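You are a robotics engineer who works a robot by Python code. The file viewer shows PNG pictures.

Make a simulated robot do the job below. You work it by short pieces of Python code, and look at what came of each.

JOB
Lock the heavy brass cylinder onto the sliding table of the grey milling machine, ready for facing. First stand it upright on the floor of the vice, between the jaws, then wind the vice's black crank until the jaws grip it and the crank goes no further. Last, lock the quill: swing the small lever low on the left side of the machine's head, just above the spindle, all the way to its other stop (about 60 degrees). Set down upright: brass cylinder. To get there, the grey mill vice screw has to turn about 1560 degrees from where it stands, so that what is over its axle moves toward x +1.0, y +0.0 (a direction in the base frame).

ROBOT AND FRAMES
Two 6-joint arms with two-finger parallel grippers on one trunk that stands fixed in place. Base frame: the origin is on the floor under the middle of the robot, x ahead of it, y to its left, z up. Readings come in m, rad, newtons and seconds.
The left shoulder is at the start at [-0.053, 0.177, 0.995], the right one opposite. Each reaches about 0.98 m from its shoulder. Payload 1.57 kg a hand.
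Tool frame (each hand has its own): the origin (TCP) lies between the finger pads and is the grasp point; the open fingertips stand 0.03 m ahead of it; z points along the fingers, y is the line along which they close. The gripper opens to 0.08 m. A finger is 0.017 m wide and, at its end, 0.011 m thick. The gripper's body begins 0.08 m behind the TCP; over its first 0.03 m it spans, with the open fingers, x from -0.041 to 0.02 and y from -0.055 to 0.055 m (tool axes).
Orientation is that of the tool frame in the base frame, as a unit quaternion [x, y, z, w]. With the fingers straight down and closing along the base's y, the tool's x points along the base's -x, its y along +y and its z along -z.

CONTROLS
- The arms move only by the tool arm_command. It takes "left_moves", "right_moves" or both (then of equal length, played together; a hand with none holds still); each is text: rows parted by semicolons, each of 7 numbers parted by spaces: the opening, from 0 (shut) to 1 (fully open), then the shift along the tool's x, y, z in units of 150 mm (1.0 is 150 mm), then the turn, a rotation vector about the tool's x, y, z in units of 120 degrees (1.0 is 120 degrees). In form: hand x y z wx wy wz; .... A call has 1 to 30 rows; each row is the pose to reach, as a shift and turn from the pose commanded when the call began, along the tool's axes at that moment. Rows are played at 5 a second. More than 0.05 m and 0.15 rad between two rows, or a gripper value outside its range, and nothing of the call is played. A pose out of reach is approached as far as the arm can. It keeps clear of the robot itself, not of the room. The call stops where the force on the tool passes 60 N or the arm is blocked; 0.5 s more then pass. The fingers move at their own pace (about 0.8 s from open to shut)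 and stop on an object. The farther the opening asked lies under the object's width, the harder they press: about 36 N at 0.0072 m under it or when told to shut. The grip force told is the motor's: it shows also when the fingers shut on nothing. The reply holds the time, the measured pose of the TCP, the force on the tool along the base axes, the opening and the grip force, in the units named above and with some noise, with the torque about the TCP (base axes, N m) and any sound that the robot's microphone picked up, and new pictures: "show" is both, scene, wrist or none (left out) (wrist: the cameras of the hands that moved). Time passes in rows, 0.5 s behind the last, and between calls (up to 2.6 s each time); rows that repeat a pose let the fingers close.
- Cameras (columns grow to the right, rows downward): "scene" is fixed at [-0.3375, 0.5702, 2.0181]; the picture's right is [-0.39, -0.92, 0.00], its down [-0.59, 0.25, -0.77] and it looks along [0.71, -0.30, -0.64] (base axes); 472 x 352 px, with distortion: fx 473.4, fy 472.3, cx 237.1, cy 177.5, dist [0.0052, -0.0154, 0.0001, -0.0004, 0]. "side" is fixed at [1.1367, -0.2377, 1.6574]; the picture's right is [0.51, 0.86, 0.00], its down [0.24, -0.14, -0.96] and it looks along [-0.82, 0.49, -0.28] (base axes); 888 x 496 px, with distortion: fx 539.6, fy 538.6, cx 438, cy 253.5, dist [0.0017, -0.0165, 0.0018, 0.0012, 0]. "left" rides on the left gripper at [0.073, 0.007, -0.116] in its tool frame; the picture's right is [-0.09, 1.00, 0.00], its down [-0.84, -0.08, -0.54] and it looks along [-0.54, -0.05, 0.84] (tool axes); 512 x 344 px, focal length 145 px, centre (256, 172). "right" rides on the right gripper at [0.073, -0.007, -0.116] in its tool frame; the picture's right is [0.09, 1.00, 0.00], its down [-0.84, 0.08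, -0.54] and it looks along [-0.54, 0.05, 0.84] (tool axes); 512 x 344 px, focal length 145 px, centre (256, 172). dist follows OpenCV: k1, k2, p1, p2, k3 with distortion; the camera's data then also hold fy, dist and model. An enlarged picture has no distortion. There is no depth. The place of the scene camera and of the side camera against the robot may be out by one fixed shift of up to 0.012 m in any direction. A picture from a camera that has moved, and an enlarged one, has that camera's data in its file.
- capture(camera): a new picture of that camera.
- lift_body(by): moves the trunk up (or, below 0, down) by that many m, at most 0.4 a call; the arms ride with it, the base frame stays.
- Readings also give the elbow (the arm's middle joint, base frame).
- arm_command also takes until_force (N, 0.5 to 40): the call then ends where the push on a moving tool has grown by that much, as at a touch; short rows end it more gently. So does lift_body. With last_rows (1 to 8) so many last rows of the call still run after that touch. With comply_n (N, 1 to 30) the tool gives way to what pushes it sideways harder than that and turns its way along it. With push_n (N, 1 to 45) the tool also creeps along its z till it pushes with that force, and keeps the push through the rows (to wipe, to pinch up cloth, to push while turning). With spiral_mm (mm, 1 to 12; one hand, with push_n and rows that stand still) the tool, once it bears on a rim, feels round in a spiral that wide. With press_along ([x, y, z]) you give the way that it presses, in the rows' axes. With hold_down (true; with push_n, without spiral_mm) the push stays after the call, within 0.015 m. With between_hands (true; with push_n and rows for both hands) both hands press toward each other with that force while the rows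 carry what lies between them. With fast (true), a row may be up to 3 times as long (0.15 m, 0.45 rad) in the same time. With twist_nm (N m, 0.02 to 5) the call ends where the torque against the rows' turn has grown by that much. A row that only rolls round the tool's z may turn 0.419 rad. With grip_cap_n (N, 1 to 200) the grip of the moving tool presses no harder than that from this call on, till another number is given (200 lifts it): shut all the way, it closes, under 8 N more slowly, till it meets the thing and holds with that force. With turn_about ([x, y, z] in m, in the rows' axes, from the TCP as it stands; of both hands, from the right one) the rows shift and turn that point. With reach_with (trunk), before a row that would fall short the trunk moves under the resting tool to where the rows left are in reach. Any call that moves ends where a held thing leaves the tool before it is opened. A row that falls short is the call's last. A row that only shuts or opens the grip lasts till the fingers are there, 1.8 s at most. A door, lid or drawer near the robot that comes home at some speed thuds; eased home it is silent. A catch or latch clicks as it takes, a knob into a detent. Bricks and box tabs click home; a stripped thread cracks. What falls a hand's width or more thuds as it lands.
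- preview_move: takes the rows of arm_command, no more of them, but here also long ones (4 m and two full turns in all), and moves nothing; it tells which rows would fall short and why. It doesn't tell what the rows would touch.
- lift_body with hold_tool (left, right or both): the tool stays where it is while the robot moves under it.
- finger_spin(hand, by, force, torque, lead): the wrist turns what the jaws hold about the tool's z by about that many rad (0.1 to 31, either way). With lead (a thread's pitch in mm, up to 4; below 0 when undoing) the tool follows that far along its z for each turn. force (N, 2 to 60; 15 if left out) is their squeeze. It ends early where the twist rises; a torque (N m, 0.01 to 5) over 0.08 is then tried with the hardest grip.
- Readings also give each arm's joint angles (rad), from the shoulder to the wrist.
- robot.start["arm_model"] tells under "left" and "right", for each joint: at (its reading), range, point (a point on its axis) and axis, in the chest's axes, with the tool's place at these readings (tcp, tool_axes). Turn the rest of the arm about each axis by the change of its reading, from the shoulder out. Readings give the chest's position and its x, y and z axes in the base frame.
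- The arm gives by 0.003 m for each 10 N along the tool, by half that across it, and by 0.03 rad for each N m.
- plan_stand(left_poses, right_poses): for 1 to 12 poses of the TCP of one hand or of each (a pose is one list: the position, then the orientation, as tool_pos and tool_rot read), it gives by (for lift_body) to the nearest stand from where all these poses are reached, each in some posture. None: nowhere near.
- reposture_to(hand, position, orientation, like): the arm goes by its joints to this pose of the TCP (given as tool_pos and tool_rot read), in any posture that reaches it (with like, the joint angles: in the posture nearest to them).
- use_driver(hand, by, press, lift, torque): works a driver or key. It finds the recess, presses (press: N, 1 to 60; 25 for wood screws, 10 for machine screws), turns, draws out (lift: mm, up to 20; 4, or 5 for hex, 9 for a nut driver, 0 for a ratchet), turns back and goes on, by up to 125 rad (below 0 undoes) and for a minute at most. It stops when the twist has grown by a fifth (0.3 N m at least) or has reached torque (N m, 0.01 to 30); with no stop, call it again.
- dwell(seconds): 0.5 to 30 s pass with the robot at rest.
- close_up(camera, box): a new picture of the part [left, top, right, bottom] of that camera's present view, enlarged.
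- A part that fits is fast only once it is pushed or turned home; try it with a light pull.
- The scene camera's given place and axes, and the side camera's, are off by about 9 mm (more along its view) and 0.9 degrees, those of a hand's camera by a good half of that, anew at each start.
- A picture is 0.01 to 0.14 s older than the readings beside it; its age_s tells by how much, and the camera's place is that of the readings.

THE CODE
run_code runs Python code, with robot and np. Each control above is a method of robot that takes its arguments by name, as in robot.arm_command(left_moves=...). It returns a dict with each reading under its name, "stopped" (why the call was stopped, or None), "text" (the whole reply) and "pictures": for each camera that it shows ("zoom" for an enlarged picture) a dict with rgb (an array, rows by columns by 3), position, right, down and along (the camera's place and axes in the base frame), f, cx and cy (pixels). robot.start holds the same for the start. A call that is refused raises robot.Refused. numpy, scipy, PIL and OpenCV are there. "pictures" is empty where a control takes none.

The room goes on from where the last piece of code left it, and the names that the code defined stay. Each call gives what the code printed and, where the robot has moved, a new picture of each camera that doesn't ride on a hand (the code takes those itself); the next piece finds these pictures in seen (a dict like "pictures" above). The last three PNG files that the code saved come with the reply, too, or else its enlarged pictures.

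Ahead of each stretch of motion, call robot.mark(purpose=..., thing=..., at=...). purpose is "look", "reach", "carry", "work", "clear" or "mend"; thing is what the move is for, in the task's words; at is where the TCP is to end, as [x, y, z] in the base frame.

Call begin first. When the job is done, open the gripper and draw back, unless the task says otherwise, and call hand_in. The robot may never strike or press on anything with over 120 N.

Request:
begin()

```text
The code runs in /workdir/runs/start0.
time: 0.0
left_tool_pos: [0.0599, 0.5168, 1.1829]
left_tool_rot: [0.0, 1.0, 0.0, 0.0]
left_contact_force: [0.2, 0.2, -0.2]
left_torque: [0.0, -0.02, 0.0]
left_width: 0.08
left_grasp_force: 0.0
left_joint angles: [1.41, -0.182, 0.0, 1.312, 0.138, 1.548, -1.412]
left_elbow: [-0.0151, 0.1159, 1.3306]
right_tool_pos: [0.38, -0.1768, 1.1808]
right_tool_rot: [0.0, 1.0, 0.0, 0.001]
right_contact_force: [0.3, -0.3, -0.1]
right_torque: [0.0, -0.03, -0.01]
right_width: 0.0801
right_grasp_force: 0.1
right_joint angles: [0.0, -0.063, 0.0, 1.183, 0.0, 1.431, 0.0]
right_elbow: [-0.0281, -0.1733, 1.3375]
trunk travel left (down, up): [-0.278, 0.05]
chest position: [-0.0826, 0.0004, 1.0003]
chest axes: [[0.9902, 0.0, -0.1395], [0.0, 1.0, 0.0], [0.1395, 0.0, 0.9902]]
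at 0 s; pictures: scene, side
```

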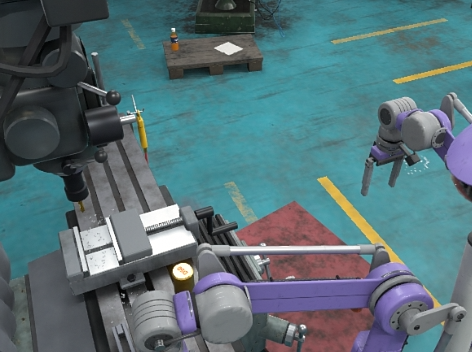

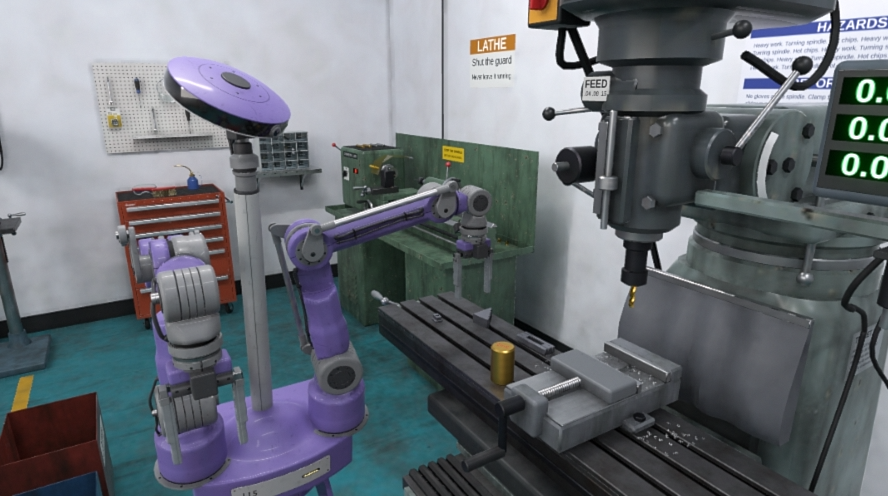

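```python
import json
print({k:v for k,v in robot.start.items() if k not in ('pictures',)})
for k,p in robot.start['pictures'].items():
    print(k,{a:b for a,b in p.items() if a!='rgb'})
from PIL import Image
def save(p,n,s=1):
    im=Image.fromarray(np.asarray(p['rgb']).astype('uint8'))
    if s!=1: im=im.resize((int(im.width*s),int(im.height*s)),Image.LANCZOS)
    im.save(n)
z1=robot.close_up(camera='side',box=[440,310,700,490])
print(z1['text'])
z1=z1['pictures']['zoom'];print({a:b for a,b in z1.items() if a!='rgb'},z1['rgb'].shape)
save(z1,'z1.png')
z2=robot.close_up(camera='scene',box=[50,180,260,320])['pictures']['zoom'];save(z2,'z2.png')
z3=robot.close_up(camera='side',box=[520,80,800,320])['pictures']['zoom'];save(z3,'z3.png')
```

```text
{'stopped': None, 'text': 'time: 0.0\nleft_tool_pos: [0.0599, 0.5168, 1.1829]\nleft_tool_rot: [0.0, 1.0, 0.0, 0.0]\nleft_contact_force: [0.2, 0.2, -0.2]\nleft_torque: [0.0, -0.02, 0.0]\nleft_width: 0.08\nleft_grasp_force: 0.0\nleft_joint angles: [1.41, -0.182, 0.0, 1.312, 0.138, 1.548, -1.412]\nleft_elbow: [-0.0151, 0.1159, 1.3306]\nright_tool_pos: [0.38, -0.1768, 1.1808]\nright_tool_rot: [0.0, 1.0, 0.0, 0.001]\nright_contact_force: [0.3, -0.3, -0.1]\nright_torque: [0.0, -0.03, -0.01]\nright_width: 0.0801\nright_grasp_force: 0.1\nright_joint angles: [0.0, -0.063, 0.0, 1.183, 0.0, 1.431, 0.0]\nright_elbow: [-0.0281, -0.1733, 1.3375]\ntrunk travel left (down, up): [-0.278, 0.05]\nchest position: [-0.0826, 0.0004, 1.0003]\nchest axes: [[0.9902, 0.0, -0.1395], [0.0, 1.0, 0.0], [0.1395, 0.0, 0.9902]]', 'time': 0.0, 'left_tool_pos': [0.0599, 0.5168, 1.1829], 'left_tool_rot': [0.0, 1.0, 0.0, 0.0], 'left_contact_force': [0.2, 0.2, -0.2], 'left_torque': [0.0, -0.02, 0.0], 'left_width': 0.08, 'left_grasp_force': 0.0, 'left_joint angles':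 [1.41, -0.182, 0.0, 1.312, 0.138, 1.548, -1.412], 'left_elbow': [-0.0151, 0.1159, 1.3306], 'right_tool_pos': [0.38, -0.1768, 1.1808], 'right_tool_rot': [0.0, 1.0, 0.0, 0.001], 'right_contact_force': [0.3, -0.3, -0.1], 'right_torque': [0.0, -0.03, -0.01], 'right_width': 0.0801, 'right_grasp_force': 0.1, 'right_joint angles': [0.0, -0.063, 0.0, 1.183, 0.0, 1.431, 0.0], 'right_elbow': [-0.0281, -0.1733, 1.3375], 'trunk travel left (down, up)': [-0.278, 0.05], 'chest position': [-0.0826, 0.0004, 1.0003], 'chest axes': [[0.9902, 0.0, -0.1395], [0.0, 1.0, 0.0], [0.1395, 0.0, 0.9902]], 'arm_model': {'left': {'at': [1.40988, -0.18151, 0.0, 1.31231, 0.13806, 1.54828, -1.41145], 'range': [[-2.25147, 2.25147], [-0.90757, 1.46608], [0.0, 0.0], [0.48869, 2.9147], [-2.86234, 2.86234], [-2.00713, 2.00713], [-3.00197, 3.00197]], 'point': [[0.03, 0.1766, -0.1619], [0.03, 0.1766, 0.0], [0.027, 0.1582, 0.1013], [0.0201, 0.1154, 0.3376], [0.0691, 0.4177, 0.4185], [0.0851, 0.5164, 0.4185], [0.0942, 0.5164, 0.3542]], 'axis': [[0.0, 0.0, 1.0], [0.0, 0.0, 0.0], [0.0, 0.0, 0.0], [0.0, 0.0, 0.0], [-0.1602, -0.9871, 0.0], [-0.9777, 0.1586, -0.1376], [-0.1394, -0.0002, 0.9902]], 'slides': [False, False, False, False, False, False, False], 'tcp': [0.1158, 0.5165, 0.2007], 'tool_axes': [[-0.9902, -0.0001, -0.1394], [-0.0001, 1.0, 0.0002], [0.1394, 0.0002, -0.9902]]}, 'right': {'at': [0.0, -0.06301, 0.0, 1.18403, -0.00017, 1.43047, 0.00017], 'range': [[-2.25147, 2.25147], [-0.90757, 1.46608], [0.0, 0.0], [0.48869, 2.9147], [-2.86234, 2.86234], [-2.00713, 2.00713], [-3.00197, 3.00197]], 'point': [[0.03, -0.1766, -0.1619], [0.03, -0.1766, 0.0], [0.0235, -0.1766, 0.1028], [0.0084, -0.1766, 0.3425], [0.3018, -0.1766, 0.462], [0.4018, -0.1766, 0.462], [0.4109, -0.1766, 0.3977]], 'axis': [[0.0, 0.0, -1.0],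 [0.0, 0.0, 0.0], [0.0, 0.0, 0.0], [0.0, 0.0, 0.0], [1.0, 0.0, 0.0], [0.0, 1.0, -0.0001], [0.1398, -0.0001, -0.9902]], 'slides': [False, False, False, False, False, False, False], 'tcp': [0.4326, -0.1766, 0.2442], 'tool_axes': [[-0.9902, 0.0001, -0.1398], [0.0001, 1.0, -0.0001], [0.1398, -0.0001, -0.9902]]}}}
scene {'position': array([-0.3375,  0.5702,  2.0181]), 'right': array([-0.3902, -0.9207,  0.    ]), 'down': array([-0.5901,  0.2501, -0.7676]), 'along': array([ 0.7067, -0.2995, -0.6409]), 'f': 473.4, 'cx': 237.1, 'cy': 177.5, 'fy': 472.3, 'dist': array([ 0.0052, -0.0154,  0.0001, -0.0004,  0.    ]), 'model': 'radial', 'age_s': 0.033}
right {'position': array([ 0.3061, -0.1808,  1.2963]), 'right': array([-9.270e-02,  9.957e-01,  4.000e-04]), 'down': array([0.8361, 0.0776, 0.543 ]), 'along': array([ 0.5406,  0.0507, -0.8397]), 'f': 145.4, 'cx': 256.0, 'cy': 172.0, 'age_s': 0.019}
left {'position': array([-0.0133,  0.5229,  1.2985]), 'right': array([9.120e-02, 9.959e-01, 8.000e-04]), 'down': array([ 0.8379, -0.0771,  0.5403]), 'along': array([ 0.5381, -0.0486, -0.8414]), 'f': 145.4, 'cx': 256.0, 'cy': 172.0, 'age_s': 0.027}
side {'position': array([ 1.1367, -0.2377,  1.6574]), 'right': array([0.5141, 0.8577, 0.    ]), 'down': array([ 0.241 , -0.1445, -0.9597]), 'along': array([-0.8232,  0.4934, -0.281 ]), 'f': 539.6, 'cx': 438.0, 'cy': 253.5, 'fy': 538.6, 'dist': array([ 0.0017, -0.0165,  0.0018,  0.0012,  0.    ]), 'model': 'radial', 'age_s': 0.032}
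2.77 times; it has an f, cx and cy of its own
{'position': array([ 1.1367, -0.2377,  1.6574]), 'right': array([0.5141, 0.8577, 0.    ]), 'down': array([ 0.241 , -0.1445, -0.9597]), 'along': array([-0.8232,  0.4934, -0.281 ]), 'f': 1493.1, 'cx': 79.3, 'cy': -156.0, 'age_s': 0.032} (498, 888, 3)
at 0 s; pictures: z1.png, z2.png, z3.png
```

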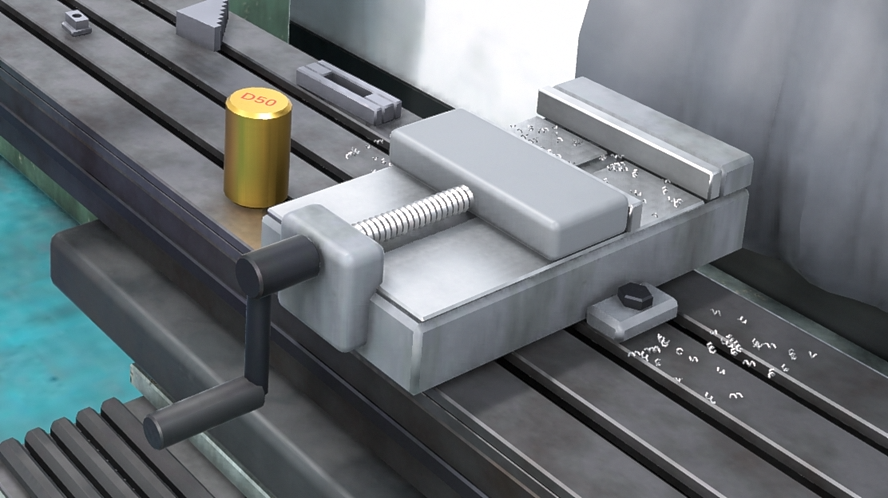

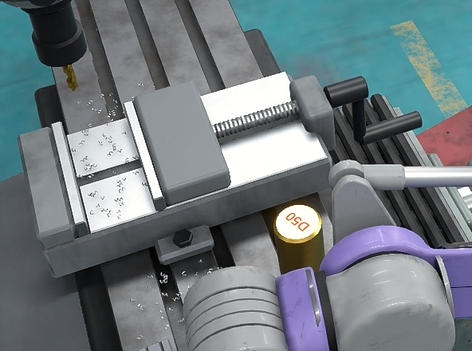

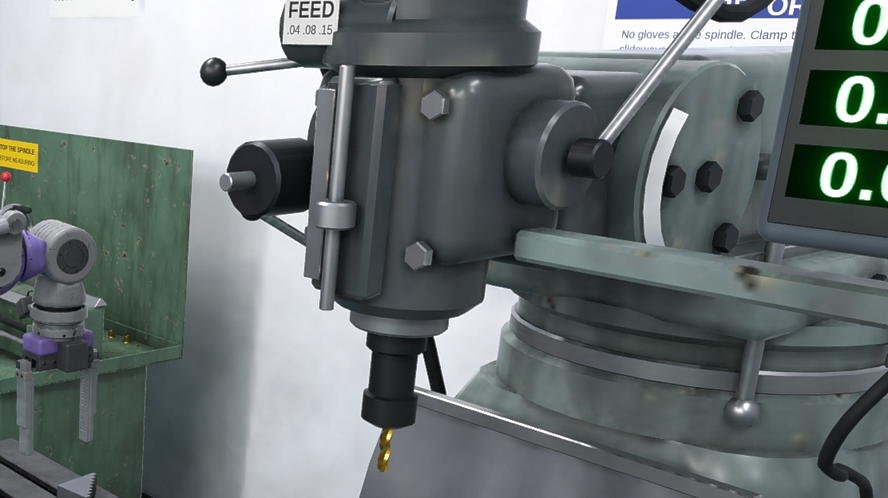

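```python
L0=robot.capture(camera='left')['pictures']['left'];save(L0,'l.png',2)
R0=robot.capture(camera='right')['pictures']['right'];save(R0,'r.png',2)
z4=robot.close_up(camera='scene',box=[20,70,180,220])['pictures']['zoom'];save(z4,'z4.png',2)
```

```text
at 0 s; pictures: l.png, r.png, z4.png
```

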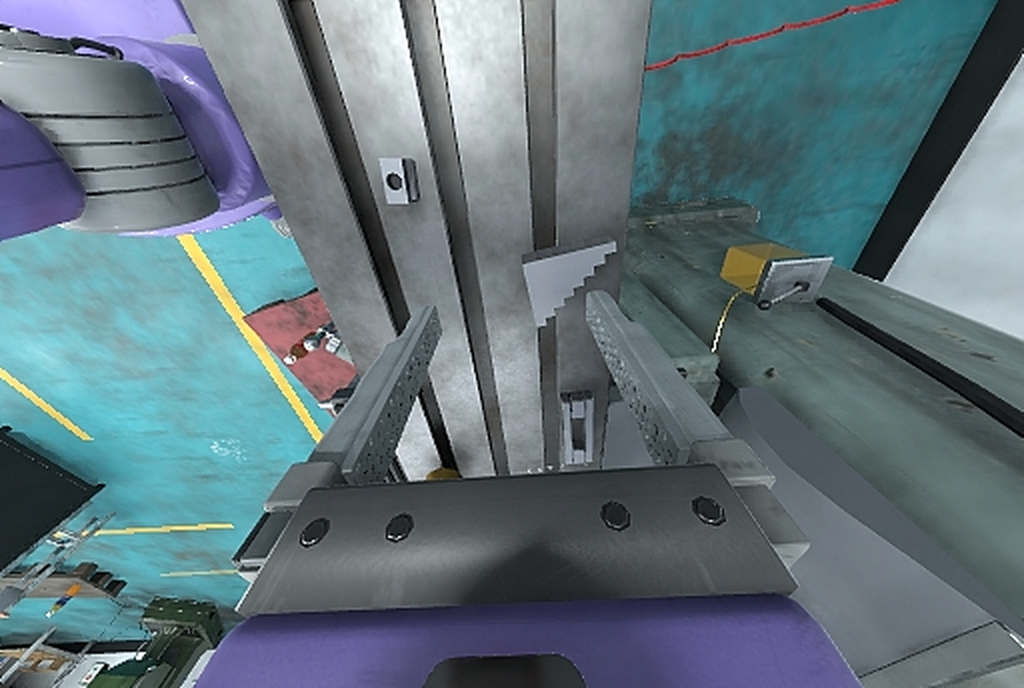

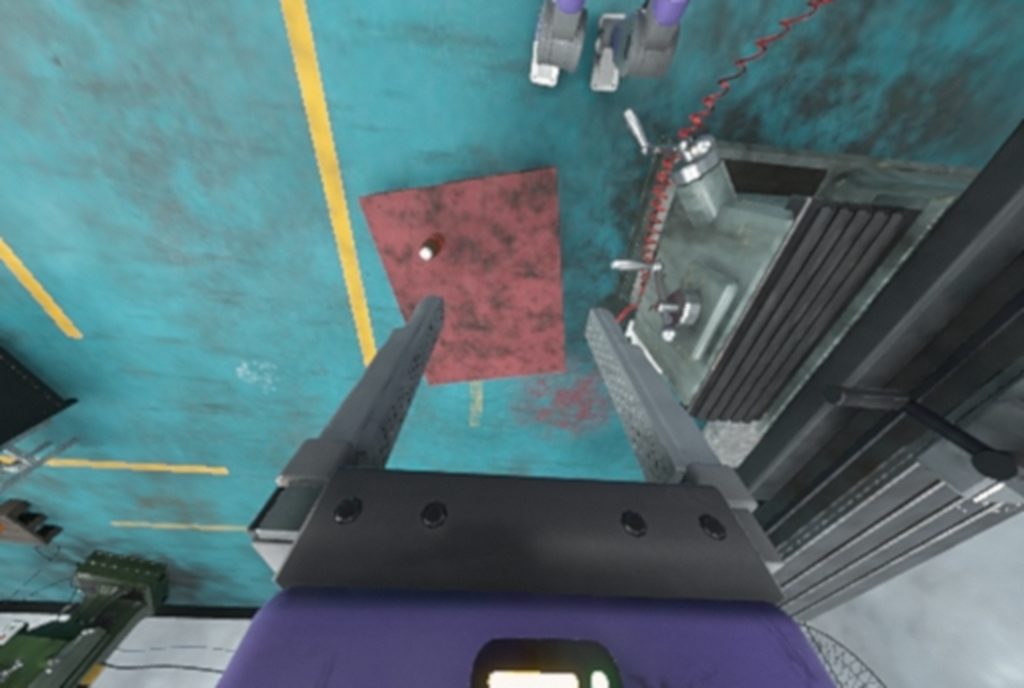

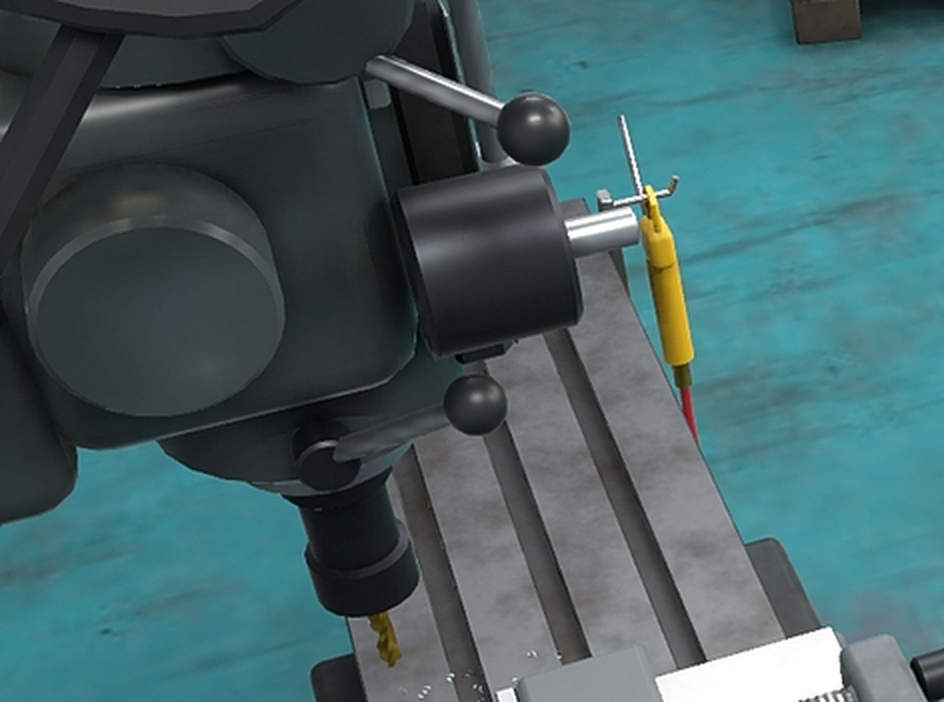

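```python
from scipy.spatial.transform import Rotation as Rot
import cv2
def ray(p,u,v):
    x=(u-p['cx'])/p['f']; y=(v-p['cy'])/p.get('fy',p['f'])
    if 'dist' in p:
        K=np.array([[p['f'],0,p['cx']],[0,p['fy'],p['cy']],[0,0,1]])
        x,y=cv2.undistortPoints(np.array([[[u,v]]],float),K,np.array(p['dist'])).ravel()
    d=np.array(p['right'])*x+np.array(p['down'])*y+np.array(p['along'])
    return np.array(p['position'],float),d/np.linalg.norm(d)
def tri(*rays):
    A=np.zeros((3,3));b=np.zeros(3)
    for o,d in rays:
        M=np.eye(3)-np.outer(d,d);A+=M;b+=M@o
    X=np.linalg.solve(A,b)
    return X,[float(np.linalg.norm(np.cross(X-o,d))) for o,d in rays]
def proj(p,X):
    d=np.array(X)-p['position']
    z=d@p['along']
    return np.array([p['cx']+p['f']*(d@p['right'])/z,p['cy']+p.get('fy',p['f'])*(d@p['down'])/z])
def onz(r,z):
    o,d=r;return o+d*(z-o[2])/d[2]
def zoom(cam,box,name=None,s=1):
    p=robot.close_up(camera=cam,box=box)['pictures']['zoom']
    if name: save(p,name,s)
    return p
np.set_printoptions(precision=4,suppress=True)
for n,a,b in [('cyl top',(259,99),(297,220)),('hub end',(246,277),(362,86)),('handle end',(152,433),(417,120)),('bolt..',(0,0),(0,0))][:3]:
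    print(n,tri(ray(z1,*a),ray(z2,*b)))
print('cutter',tri(ray(z3,384,472),ray(z4,394/2,665/2)))
print('ball feed',tri(ray(z3,213,72),ray(z4,534/2,129/2)))
print('shaft end',tri(ray(z3,225,182),ray(z4,636/2,225/2)))
za=zoom('scene',[55,205,145,300],'a.png',2)
zb=zoom('scene',[160,195,250,290],'b.png',2)
zc=zoom('side',[570,330,700,403],'c.png')
```

```text
cyl top (array([0.3414, 0.4068, 1.1655]), [0.010506692003916539, 0.010506692003916547])
hub end (array([0.5106, 0.271 , 1.1517]), [0.013209200456128126, 0.013209200456128093])
handle end (array([0.5124, 0.2015, 1.0675]), [0.012207167716834326, 0.012207167716834265])
cutter (array([0.5014, 0.5843, 1.2702]), [0.007353872104934282, 0.007353872104934234])
ball feed (array([0.3401, 0.4904, 1.6298]), [0.007224183098594409, 0.00722418309859421])
shaft end (array([0.4107, 0.4494, 1.5393]), [0.008324673440086867, 0.008324673440086663])
at 0 s; pictures: a.png, b.png, c.png
```

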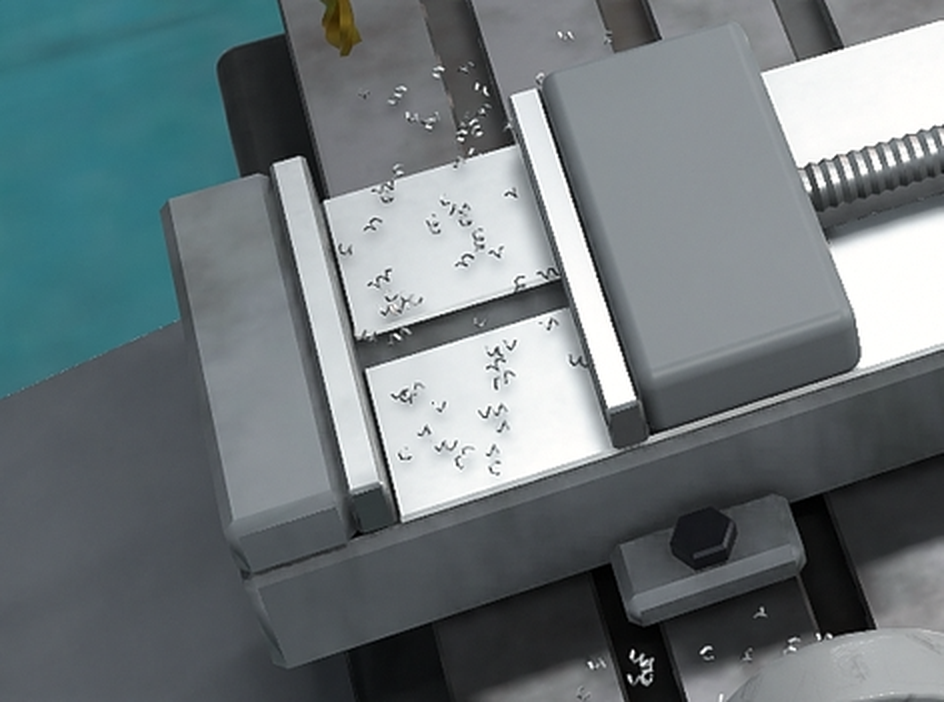

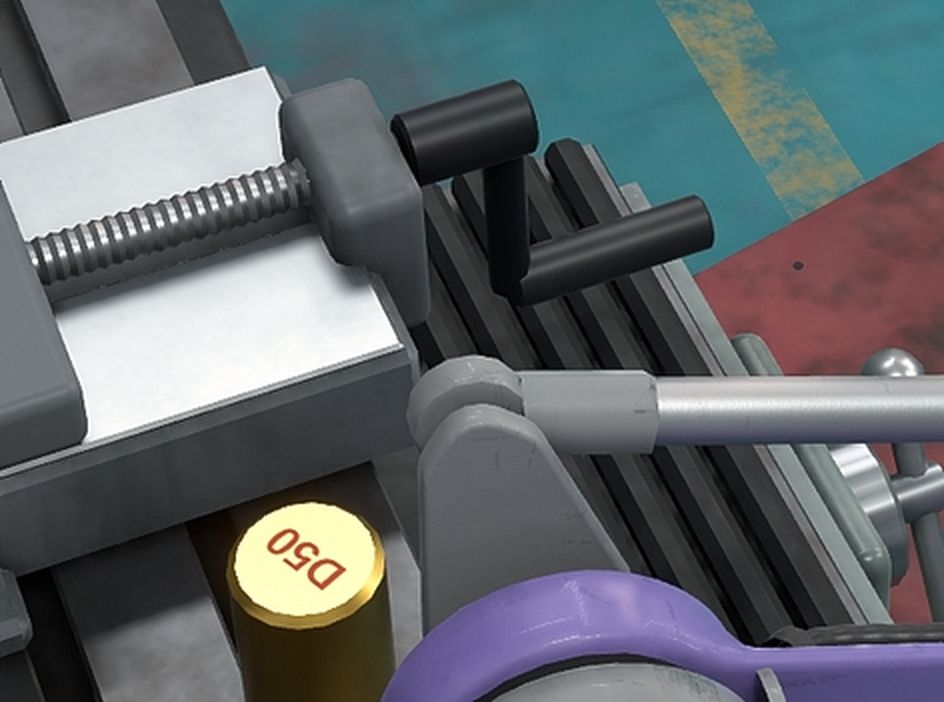

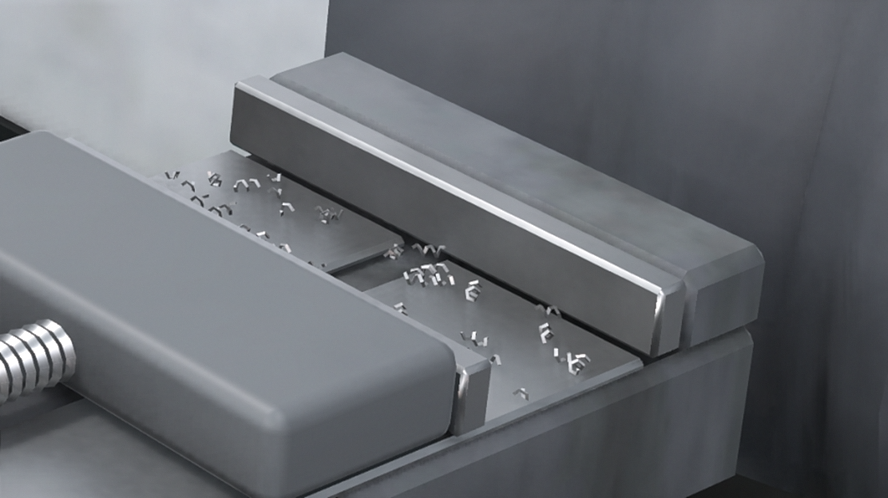

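```python
S=robot.start['pictures']
for cam in ['scene','side']:
    for h in ['left','right']:
        print(cam,h,proj(S[cam],np.array(robot.start[h+'_tool_pos'])+[0,0,-0.03]))
zd=zoom('scene',[345,140,425,200],'a.png',2)
ze=zoom('side',[400,230,548,313],'b.png')
zf=zoom('side',[120,370,300,470],'c.png')
```

```text
scene left [178.2129 408.4325]
scene right [387.1423 197.8796]
side left [474.0458 297.9718]
side right [209.5009 453.291 ]
at 0 s; pictures: a.png, b.png, c.png
```

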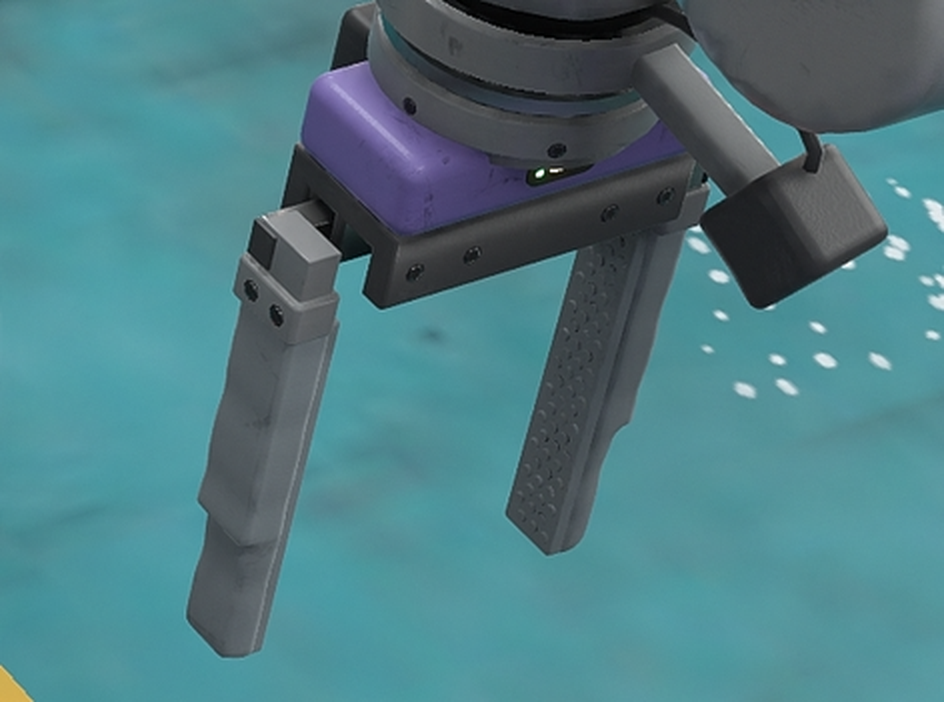

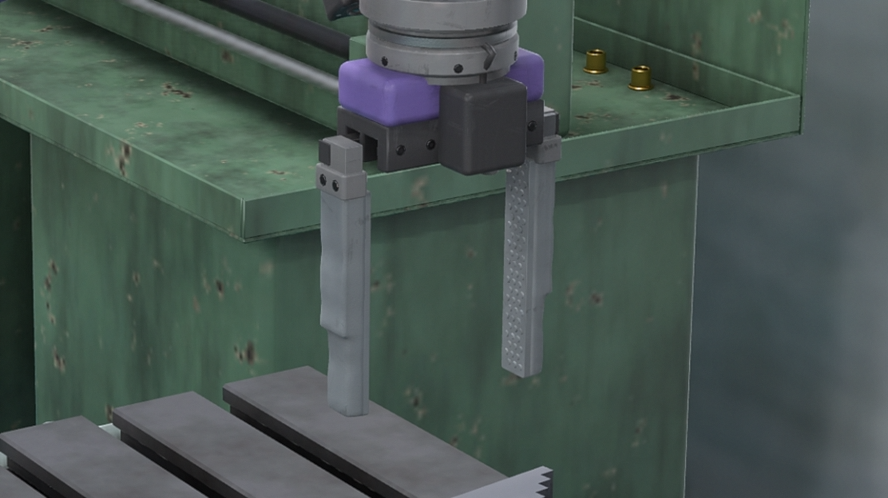

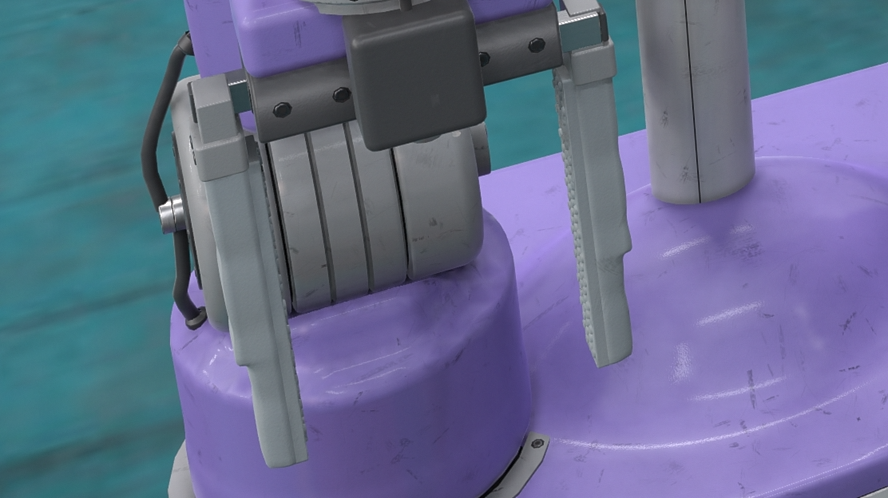

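```python
zg=zoom('side',[450,390,598,475],'a.png')
zh=zoom('side',[470,330,618,413],'b.png')
zi=zoom('side',[410,285,570,375],'c.png')
```

```text
at 0 s; pictures: a.png, b.png, c.png
```

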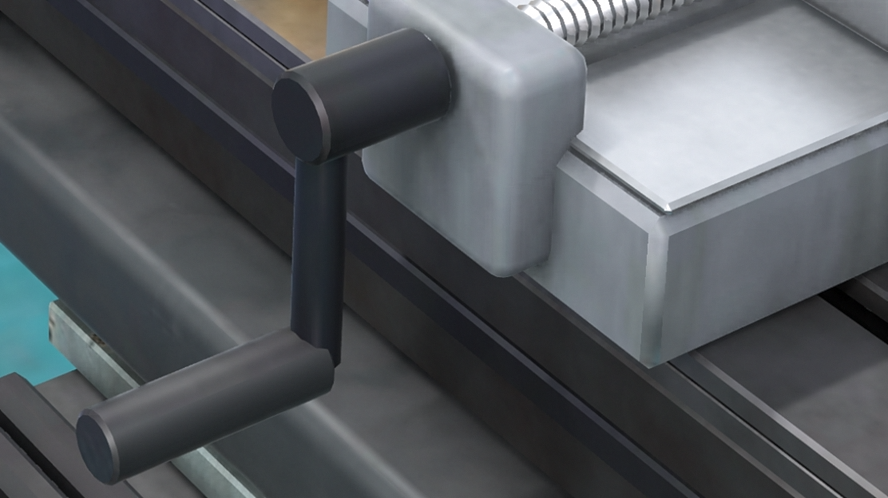

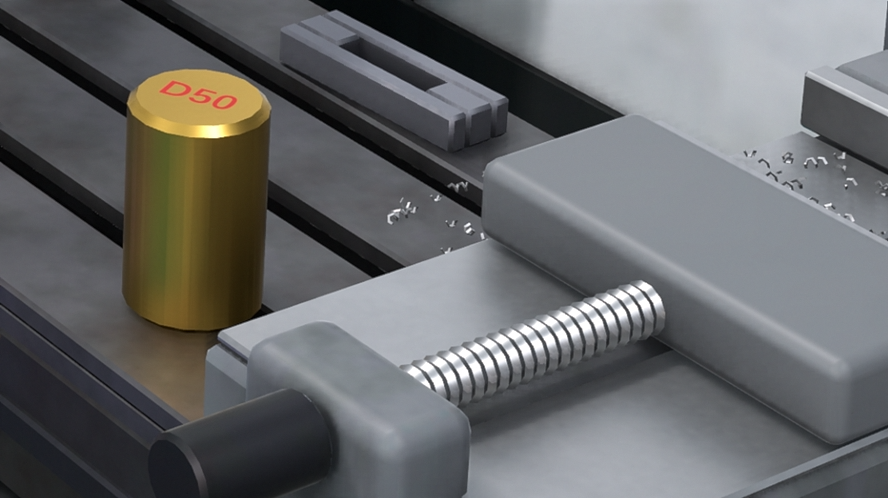

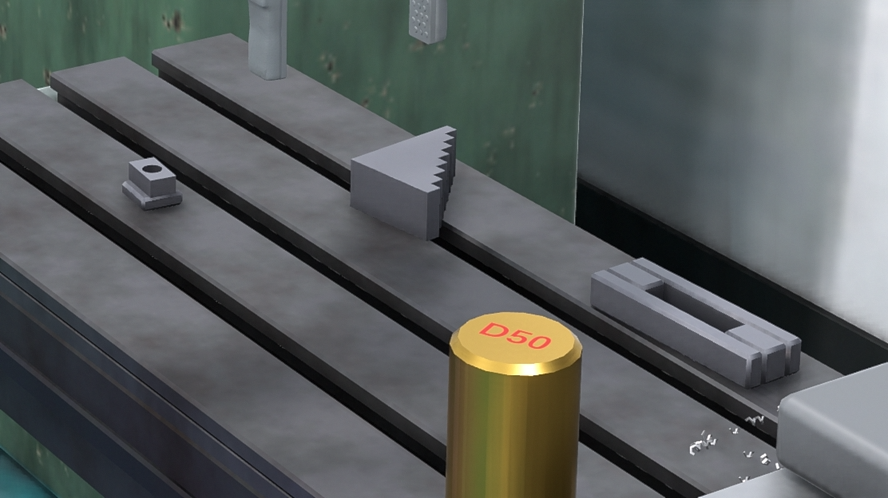

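```python
from scipy.optimize import least_squares
obs=[] # (cam, pic, name, u, v, sigma_px)
def O(cam,p,name,u,v,s=1,sig=2.0): obs.append((cam,p,name,(u+0.5)/s-0.5,(v+0.5)/s-0.5,sig))
known={}
rp=np.array(robot.start['right_tool_pos']);lp=np.array(robot.start['left_tool_pos'])
for h,P in (('r',rp),('l',lp)):
    for sx in (1,-1):
        for sy in (1,-1):
            known[h+('+' if sx>0 else '-')+('+' if sy>0 else '-')]=P+[sx*0.0085,sy*0.04,-0.03]
O('scene',zd,'r+-',505,515,2,3);O('scene',zd,'r--',549,555,2,3);O('scene',zd,'r-+',261,652,2,3)
O('side',ze,'l-+',502,367,1,3);O('side',ze,'l++',525,377,1,3);O('side',ze,'l+-',368,413,1,3)
O('side',zf,'r-+',585,341,1,4);O('side',zf,'r++',599,367,1,4);O('side',zf,'r+-',308,459,1,4)
O('side',zh,'cyl',199,96);O('scene',zb,'cyl',307,559,2)
O('side',zg,'hub',297,117);O('scene',zb,'hub',525,115,2,3);O('right',R0,'hub',995,464,2,1)
O('side',zg,'han',95,447);O('scene',zb,'han',705,221,2,3);O('right',R0,'han',831,396,2,1)
O('side',zg,'A',668,205);O('scene',zb,'A',265,67,2)
O('side',zh,'B',220,332);O('scene',zb,'B',400,343,2)
O('side',zc,'J-',238,82);O('scene',za,'J-',378,482,2)
O('side',zc,'J+',662,287);O('scene',za,'J+',301,157,2)
O('side',zc,'C',232,150);O('scene',za,'C',400,517,2,3)
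O('side',zc,'D',638,360);O('scene',za,'D',327,202,2,3)
O('side',zc,'S-',400,238);O('scene',za,'S-',368,368,2,3)
O('side',z3,'cut',384,472);O('scene',z4,'cut',394,662,2)
O('side',z3,'ball',213,72,1,1);O('scene',z4,'ball',534,129,2,1)
O('side',z3,'shaft',225,182);O('scene',z4,'shaft',634,225,2)
O('side',zi,'tn',152,169);O('left',L0,'tn',394,181,2,0.7)
O('side',zi,'s1',352,159);O('left',L0,'s1',523,263,2,0.7)
O('side',zi,'s2',448,126);O('left',L0,'s2',615,240,2,1.5)
O('side',zi,'s3',428,193);O('left',L0,'s3',538,327,2,0.7)
cams=['scene','side','left','right']
def corr(p,cam,par):
    # correction in camera axes
    c=par[cam];M=np.array([p['right'],p['down'],p['along']]).T
    q=dict(p);M2=M@Rot.from_rotvec(c[3:]).as_matrix()
    q['position']=np.array(p['position'])+M@c[:3];q['right'],q['down'],q['along']=M2.T
    return q
def extra(P):
    r=[]
    zs=[P[k][2] for k in ('A','B','C','D','S-')]
    r+=list((np.array(zs)-np.mean(zs))/0.0005)
    r.append((P['J-'][2]-P['J+'][2])/0.0005)
    return r
def ba():
    names=sorted({o[2] for o in obs if o[2] not in known})
    X0=[tri(*[ray(o[1],o[3],o[4]) for o in obs if o[2]==n])[0] for n in names]
    def unpack(x):
        par={c:x[6*i:6*i+6] for i,c in enumerate(cams)}
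        P=dict(known);P.update({n:x[24+3*i:27+3*i] for i,n in enumerate(names)})
        return par,P
    def res(x):
        par,P=unpack(x);r=[]
        for cam,p,n,u,v,s in obs: r+=list((proj(corr(p,cam,par),P[n])-[u,v])/s)
        for c in cams:
            st,sr=(0.010,0.012) if c in('scene','side') else (0.003,0.006)
            r+=list(par[c][:3]/st)+list(par[c][3:]/sr)
        return np.array(r+extra(P))
    sol=least_squares(res,np.r_[np.zeros(24),np.ravel(X0)],x_scale=0.01)
    par,P=unpack(sol.x)
    cov=np.linalg.inv(sol.jac.T@sol.jac);sd=np.sqrt(np.diag(cov))
    for c in cams: print(c,par[c])
    for i,n in enumerate(names): print(n,P[n],sd[24+3*i:27+3*i])
    print([(o[0],o[2],np.round(sol.fun[2*i:2*i+2],1).tolist()) for i,o in enumerate(obs) if np.abs(sol.fun[2*i:2*i+2]).max()>1.2])
    return par,P
par,P=ba()
```

```text
scene [ 0.0085  0.0027 -0.0113 -0.0124  0.0101  0.0078]
side [-0.0035  0.0037 -0.0024 -0.0027  0.0049  0.0059]
left [ 0.0006  0.0001  0.0009 -0.      0.0002  0.0012]
right [-0.0012  0.0009  0.0015 -0.     -0.0038  0.0025]
A [0.5753 0.3394 1.1238] [0.0018 0.0029 0.0019]
B [0.4259 0.3399 1.1239] [0.002  0.0024 0.0019]
C [0.4259 0.6023 1.1239] [0.0023 0.0034 0.002 ]
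D [0.5751 0.6003 1.1238] [0.002  0.0038 0.002 ]
J+ [0.5768 0.6044 1.146 ] [0.002  0.0039 0.0022]
J- [0.4237 0.6049 1.146 ] [0.0024 0.0034 0.0021]
S- [0.4923 0.6008 1.1239] [0.0022 0.0036 0.002 ]
ball [0.3489 0.4808 1.6183] [0.0042 0.0041 0.0019]
cut [0.5018 0.5786 1.2571] [0.0029 0.0039 0.0025]
cyl [0.3312 0.404  1.1497] [0.0022 0.0024 0.0016]
han [0.5006 0.1938 1.0521] [0.0018 0.002  0.0019]
hub [0.4991 0.2649 1.1359] [0.0018 0.0023 0.0017]
s1 [0.0501 0.5255 1.0945] [0.0027 0.002  0.0018]
s2 [0.0409 0.5894 1.0945] [0.003  0.0025 0.002 ]
s3 [0.1022 0.533  1.0945] [0.0027 0.0021 0.0018]
shaft [0.4145 0.4411 1.5282] [0.004  0.0039 0.0022]
tn [-0.0072  0.4478  1.0862] [0.0028 0.0019 0.0018]
[('side', 'l+-', [1.3, -0.1])]
at 0 s; pictures: none, as the robot has not moved
```

```python
def cr(cam,p,u,v,s=1): return ray(corr(p,cam,par),(u+.5)/s-.5,(v+.5)/s-.5)
def onp(r,i,val):
    o,d=r;return o+d*(val-o[i])/d[i]
print('mov jaw',onz(cr('scene',za,511,95,2),1.146),onz(cr('scene',za,609,406,2),1.146),onz(cr('scene',za,637,399,2),1.146))
print('fix jaw',onz(cr('scene',za,301,157,2),1.146),onz(cr('scene',za,378,482,2),1.146),onz(cr('scene',za,350,490,2),1.146))
print('slot',onz(cr('scene',za,358,338,2),1.124),onz(cr('scene',za,368,368,2),1.124))
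print('cyl edges',onz(cr('scene',zb,229,565,2),1.147),onz(cr('scene',zb,387,565,2),1.147))
r=cr('side',zh,192,331);c=P['cyl'][:2];d=r[1][:2]/np.linalg.norm(r[1][:2]);print('cyl bottom',onp(r,0,(c-0.025*d)[0]))
print('handle root',onp(cr('side',zg,315,362),0,0.5),onp(cr('scene',zb,515,275,2),0,0.5))
print('arm',onp(cr('side',zg,293,250),0,0.5),onp(cr('side',zg,344,250),0,0.5))
print('handle top/bot',onp(cr('side',zg,85,409),1,0.194),onp(cr('side',zg,108,484),1,0.194))
print('hub top/bot',onp(cr('side',zg,287,70),1,0.265),onp(cr('side',zg,313,163),1,0.265))
print('chuck bottom',tri(cr('side',z3,388,420),cr('scene',z4,368,585,2)))
print('quill bottom',tri(cr('side',z3,398,328),cr('scene',z4,335,455,2)))
zj=zoom('scene',[50,130,130,190],'a.png',2)
zk=zoom('side',[545,150,693,233],'b.png')
zl=zoom('scene',[0,0,200,220],'c.png',2)
```

```text
mov jaw [0.5773 0.5314 1.146 ] [0.4249 0.5317 1.146 ] [0.4242 0.5228 1.146 ]
fix jaw [0.5764 0.604  1.146 ] [0.4238 0.6052 1.146 ] [0.4241 0.6138 1.146 ]
slot [0.5071 0.6013 1.124 ] [0.4926 0.6006 1.124 ]
cyl edges [0.3407 0.4267 1.147 ] [0.3209 0.3813 1.147 ]
cyl bottom [0.3507 0.3887 1.0721]
handle root [0.5    0.274  1.0492] [0.5    0.272  1.0555]
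arm [0.5    0.2642 1.0917] [0.5    0.2836 1.0846]
handle top/bot [0.495  0.194  1.0613] [0.5071 0.194  1.0439]
hub top/bot [0.4936 0.265  1.1484] [0.507  0.265  1.1248]
chuck bottom (array([0.5006, 0.5793, 1.3088]), [4.716307525766829e-05, 4.716307525757001e-05])
quill bottom (array([0.4979, 0.579 , 1.3939]), [0.003596591713091629, 0.0035965917130914185])
at 0 s; pictures: a.png, b.png, c.png
```

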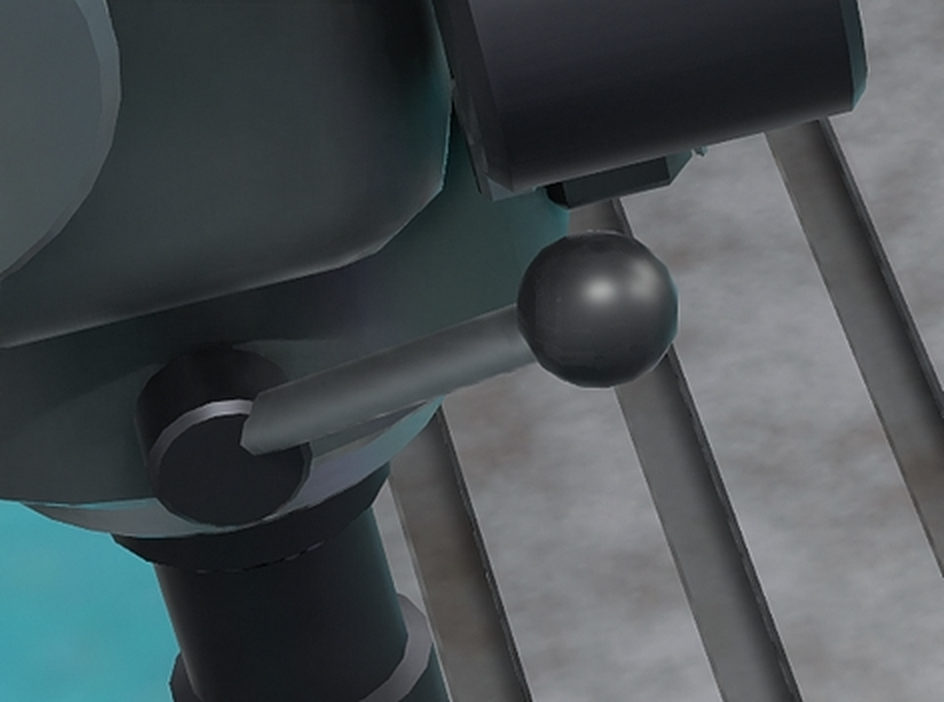

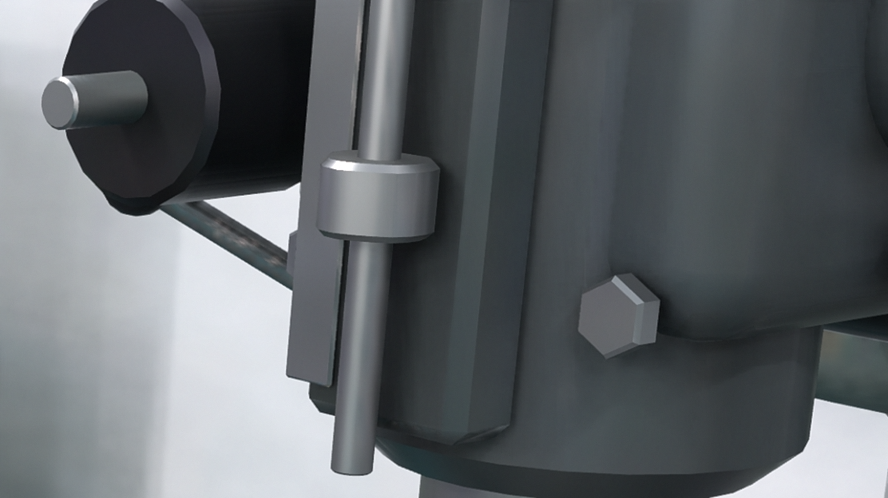

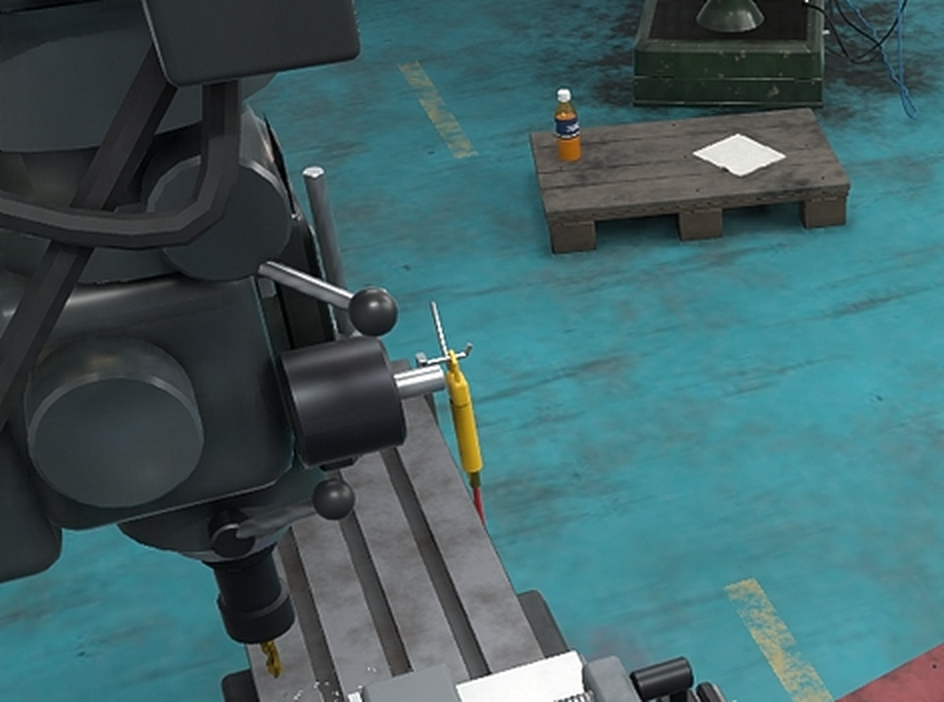

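```python
from scipy.spatial.transform import Slerp
from scipy.interpolate import CubicSpline
def RT(tilt,yaw):
    t,y=np.radians([tilt,yaw]);z=np.array([np.cos(t)*np.cos(y),np.cos(t)*np.sin(y),-np.sin(t)]);yy=np.array([-np.sin(y),np.cos(y),0])
    return Rot.from_matrix(np.array([np.cross(yy,z),yy,z]).T)
cmd={h:(np.array(robot.start[h+'_tool_pos']),Rot.from_quat(robot.start[h+'_tool_rot'])) for h in('left','right')}
def rows(h,poses,base=None):
    p0,R0_=base or cmd[h];out=[]
    for p,R,o in poses:
        s=R0_.inv().apply(np.array(p)-p0)/0.15;w=(R0_.inv()*R).as_rotvec()/np.radians(120)
        out.append(' '.join('%.5f'%v for v in [o,*s,*w]))
    return '; '.join(out)
def ease(n):
    t=np.arange(1,n+1)/n;return 0.5-0.5*np.cos(np.pi*t)
def bez(pts,s):
    pts=[np.array(p,float) for p in pts]
    while len(pts)>1: pts=[a*(1-s)+b*s for a,b in zip(pts[:-1],pts[1:])]
    return pts[0]
def path(h,ctrl,R1,o0,o1,n,start=None):
    p0,Ra=start or cmd[h];sl=Slerp([0,1],Rot.concatenate([Ra,R1]))
    return [(bez([p0]+list(ctrl),s),sl(min(s,1)),o0+(o1-o0)*s) for s in ease(n)]
last=None
def rep(r,h):
    print('t',r['time'],'stopped',r['stopped'],'pos',r[h+'_tool_pos'],'rot',r[h+'_tool_rot'],'F',r[h+'_contact_force'],'T',r[h+'_torque'],'w',r[h+'_width'],'g',r[h+'_grasp_force'],'q',r[h+'_joint angles'],[ (k,v) for k,v in r.items() if 'sound' in k or 'heard' in k])
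def go(h,poses,show='wrist',**kw):
    global last
    r=robot.arm_command(**{h+'_moves':rows(h,poses)},show=show,**kw);last=r
    if r['stopped']: cmd[h]=(np.array(r[h+'_tool_pos']),Rot.from_quat(r[h+'_tool_rot']))
    else: cmd[h]=(np.array(poses[-1][0],float),poses[-1][1])
    rep(r,h);return r
CH=np.array(robot.start['chest axes']);CP=np.array(robot.start['chest position'])
def ik(h,p,R):
    w=np.array(p)-0.22*R.apply([0,0,1]);sh=np.array([0.03,0.1766 if h=='left' else -0.1766,0])
    c=CH@(w-CP)-sh;a=np.arctan2(c[1],c[0]);r=np.hypot(c[0],c[1])-0.1;d=np.hypot(r,c[2]);l1,l2=0.3432,0.3168
    b=np.arctan2(r,c[2]);q2=b-np.arccos((l1*l1+d*d-l2*l2)/(2*l1*d));q4=b+np.arccos((l2*l2+d*d-l1*l1)/(2*l2*d))
    e=np.array([np.cos(a),np.sin(a),0]);zt=CH@R.apply([0,0,1]);n=np.array([-np.sin(a),np.cos(a),0])
    q6=np.arccos(zt@e);q5=np.arctan2(zt@n,-zt[2])
    ax=np.cross(e,zt);ax/=np.linalg.norm(ax);yt=CH@R.apply([0,1,0]);q7=np.arctan2(np.cross(ax,yt)@zt,ax@yt)
    return np.round([a,q2,q4,q5,q6,q7],2),np.round(w,3)
print(ik('left',*cmd['left']),ik('right',*cmd['right']))
Rg=RT(38,0)
cyl=np.array([0.331,0.404,1.129])
pre=cyl+[-0.075,0,0.03]
for p in (pre,cyl,cyl+[0,0,0.08],[0.38,0.55,1.21],[0.5,0.575,1.21],[0.5,0.575,1.181]): print(p,ik('left',p,Rg))
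ps=path('left',[[0.14,0.42,1.19],pre],Rg,1,1,12)
print(robot.preview_move(left_moves=rows('left',ps+[(cyl,Rg,1),(cyl+[0,0,0.08],Rg,1),([0.5,0.575,1.21],Rg,1),([0.5,0.575,1.181],Rg,1)]))['text'])
```

```text
(array([ 1.41, -0.18,  1.31, -0.14,  1.55,  1.41]), array([0.06 , 0.517, 1.403])) (array([-0.  , -0.06,  1.19,  0.  ,  1.43, -0.  ]), array([ 0.38 , -0.177,  1.401]))
[0.256 0.404 1.159] (array([ 1.18, -0.52,  1.52, -1.01,  1.24,  1.37]), array([0.083, 0.404, 1.294]))
[0.331 0.404 1.129] (array([ 0.93, -0.39,  1.64, -0.95,  1.02,  1.21]), array([0.158, 0.404, 1.264]))
[0.331 0.404 1.209] (array([ 0.96, -0.4 ,  1.39, -0.96,  1.05,  1.23]), array([0.158, 0.404, 1.344]))
[0.38, 0.55, 1.21] (array([ 1.06,  0.04,  1.45, -0.99,  1.13,  1.3 ]), array([0.207, 0.55 , 1.345]))
[0.5, 0.575, 1.21] (array([ 0.88,  0.32,  1.34, -0.93,  0.99,  1.18]), array([0.327, 0.575, 1.345]))
[0.5, 0.575, 1.181] (array([ 0.88,  0.31,  1.43, -0.93,  0.98,  1.18]), array([0.327, 0.575, 1.316]))
left hand would fall short: row 5, 6, 7, 8, 9, 10, 11, 12, 13, 14 (row 5: the arm would meet the robot's body; short by 0.027 m and 0.105 rad; another posture of the arm reaches the last pose; with reach_with the robot looks for a place from which the rows are in reach)
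at 0 s; pictures: scene, side
```

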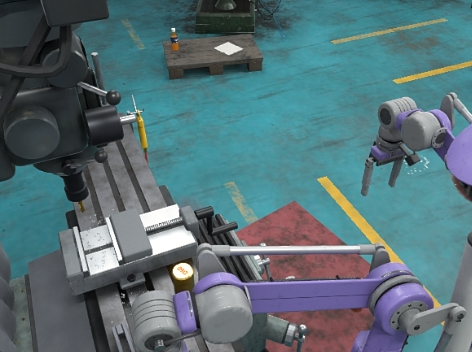

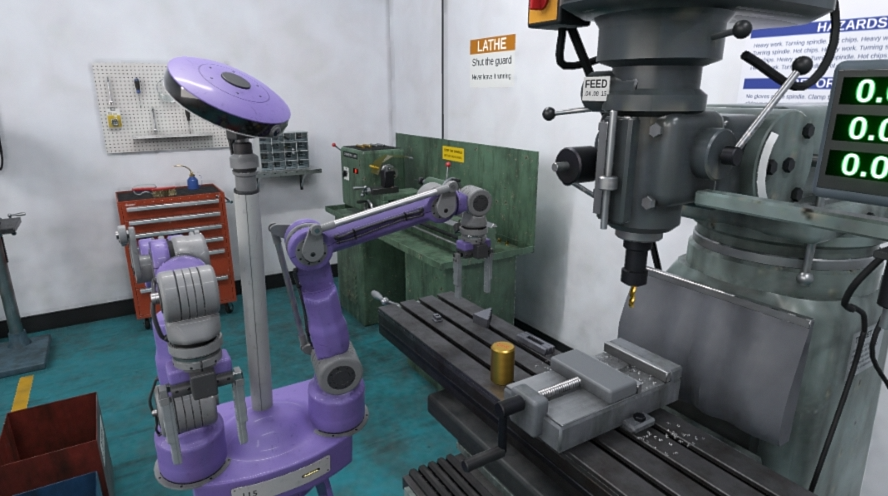

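```python
for tilt,yaw in [(40,-20),(40,-30),(40,-40),(45,-20),(45,-30)]:
    Rg=RT(tilt,yaw);Rp=RT(tilt,0)
    pre=cyl-0.08*Rg.apply([0,0,1])
    ps=path('left',[[0.17,0.50,1.20],pre],Rg,1,1,12)
    print(tilt,yaw,ik('left',pre,Rg),ik('left',cyl,Rg))
    print(robot.preview_move(left_moves=rows('left',ps+[(cyl,Rg,1),(cyl+[0,0,0.08],Rg,1),([0.4,0.56,1.21],Rp,1),([0.5,0.575,1.21],Rp,1),([0.5,0.575,1.181],Rp,1)]))['text'])
```

```text
40 -20 (array([ 1.19, -0.26,  1.53, -1.  ,  1.52,  1.59]), array([0.115, 0.483, 1.322])) (array([ 0.99, -0.22,  1.67, -0.99,  1.35,  1.49]), array([0.173, 0.462, 1.27 ]))
every row is in reach
40 -30 (array([ 1.19, -0.14,  1.54, -0.99,  1.65,  1.7 ]), array([0.132, 0.519, 1.322])) (array([ 1.01, -0.14,  1.68, -0.99,  1.49,  1.6 ]), array([0.185, 0.488, 1.27 ]))
every row is in reach
40 -40 (array([ 1.17, -0.03,  1.54, -0.97,  1.76,  1.81]), array([0.155, 0.552, 1.322])) (array([ 1.  , -0.05,  1.68, -0.98,  1.63,  1.71]), array([0.202, 0.512, 1.27 ]))
every row is in reach
45 -20 (array([ 1.15, -0.25,  1.46, -0.91,  1.48,  1.56]), array([0.132, 0.477, 1.341])) (array([ 0.96, -0.22,  1.62, -0.9 ,  1.33,  1.45]), array([0.185, 0.457, 1.285]))
every row is in reach
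45 -30 (array([ 1.15, -0.15,  1.48, -0.91,  1.6 ,  1.68]), array([0.147, 0.51 , 1.341])) (array([ 0.98, -0.14,  1.63, -0.9 ,  1.47,  1.58]), array([0.196, 0.482, 1.285]))
every row is in reach
at 0 s; pictures: scene, side
```

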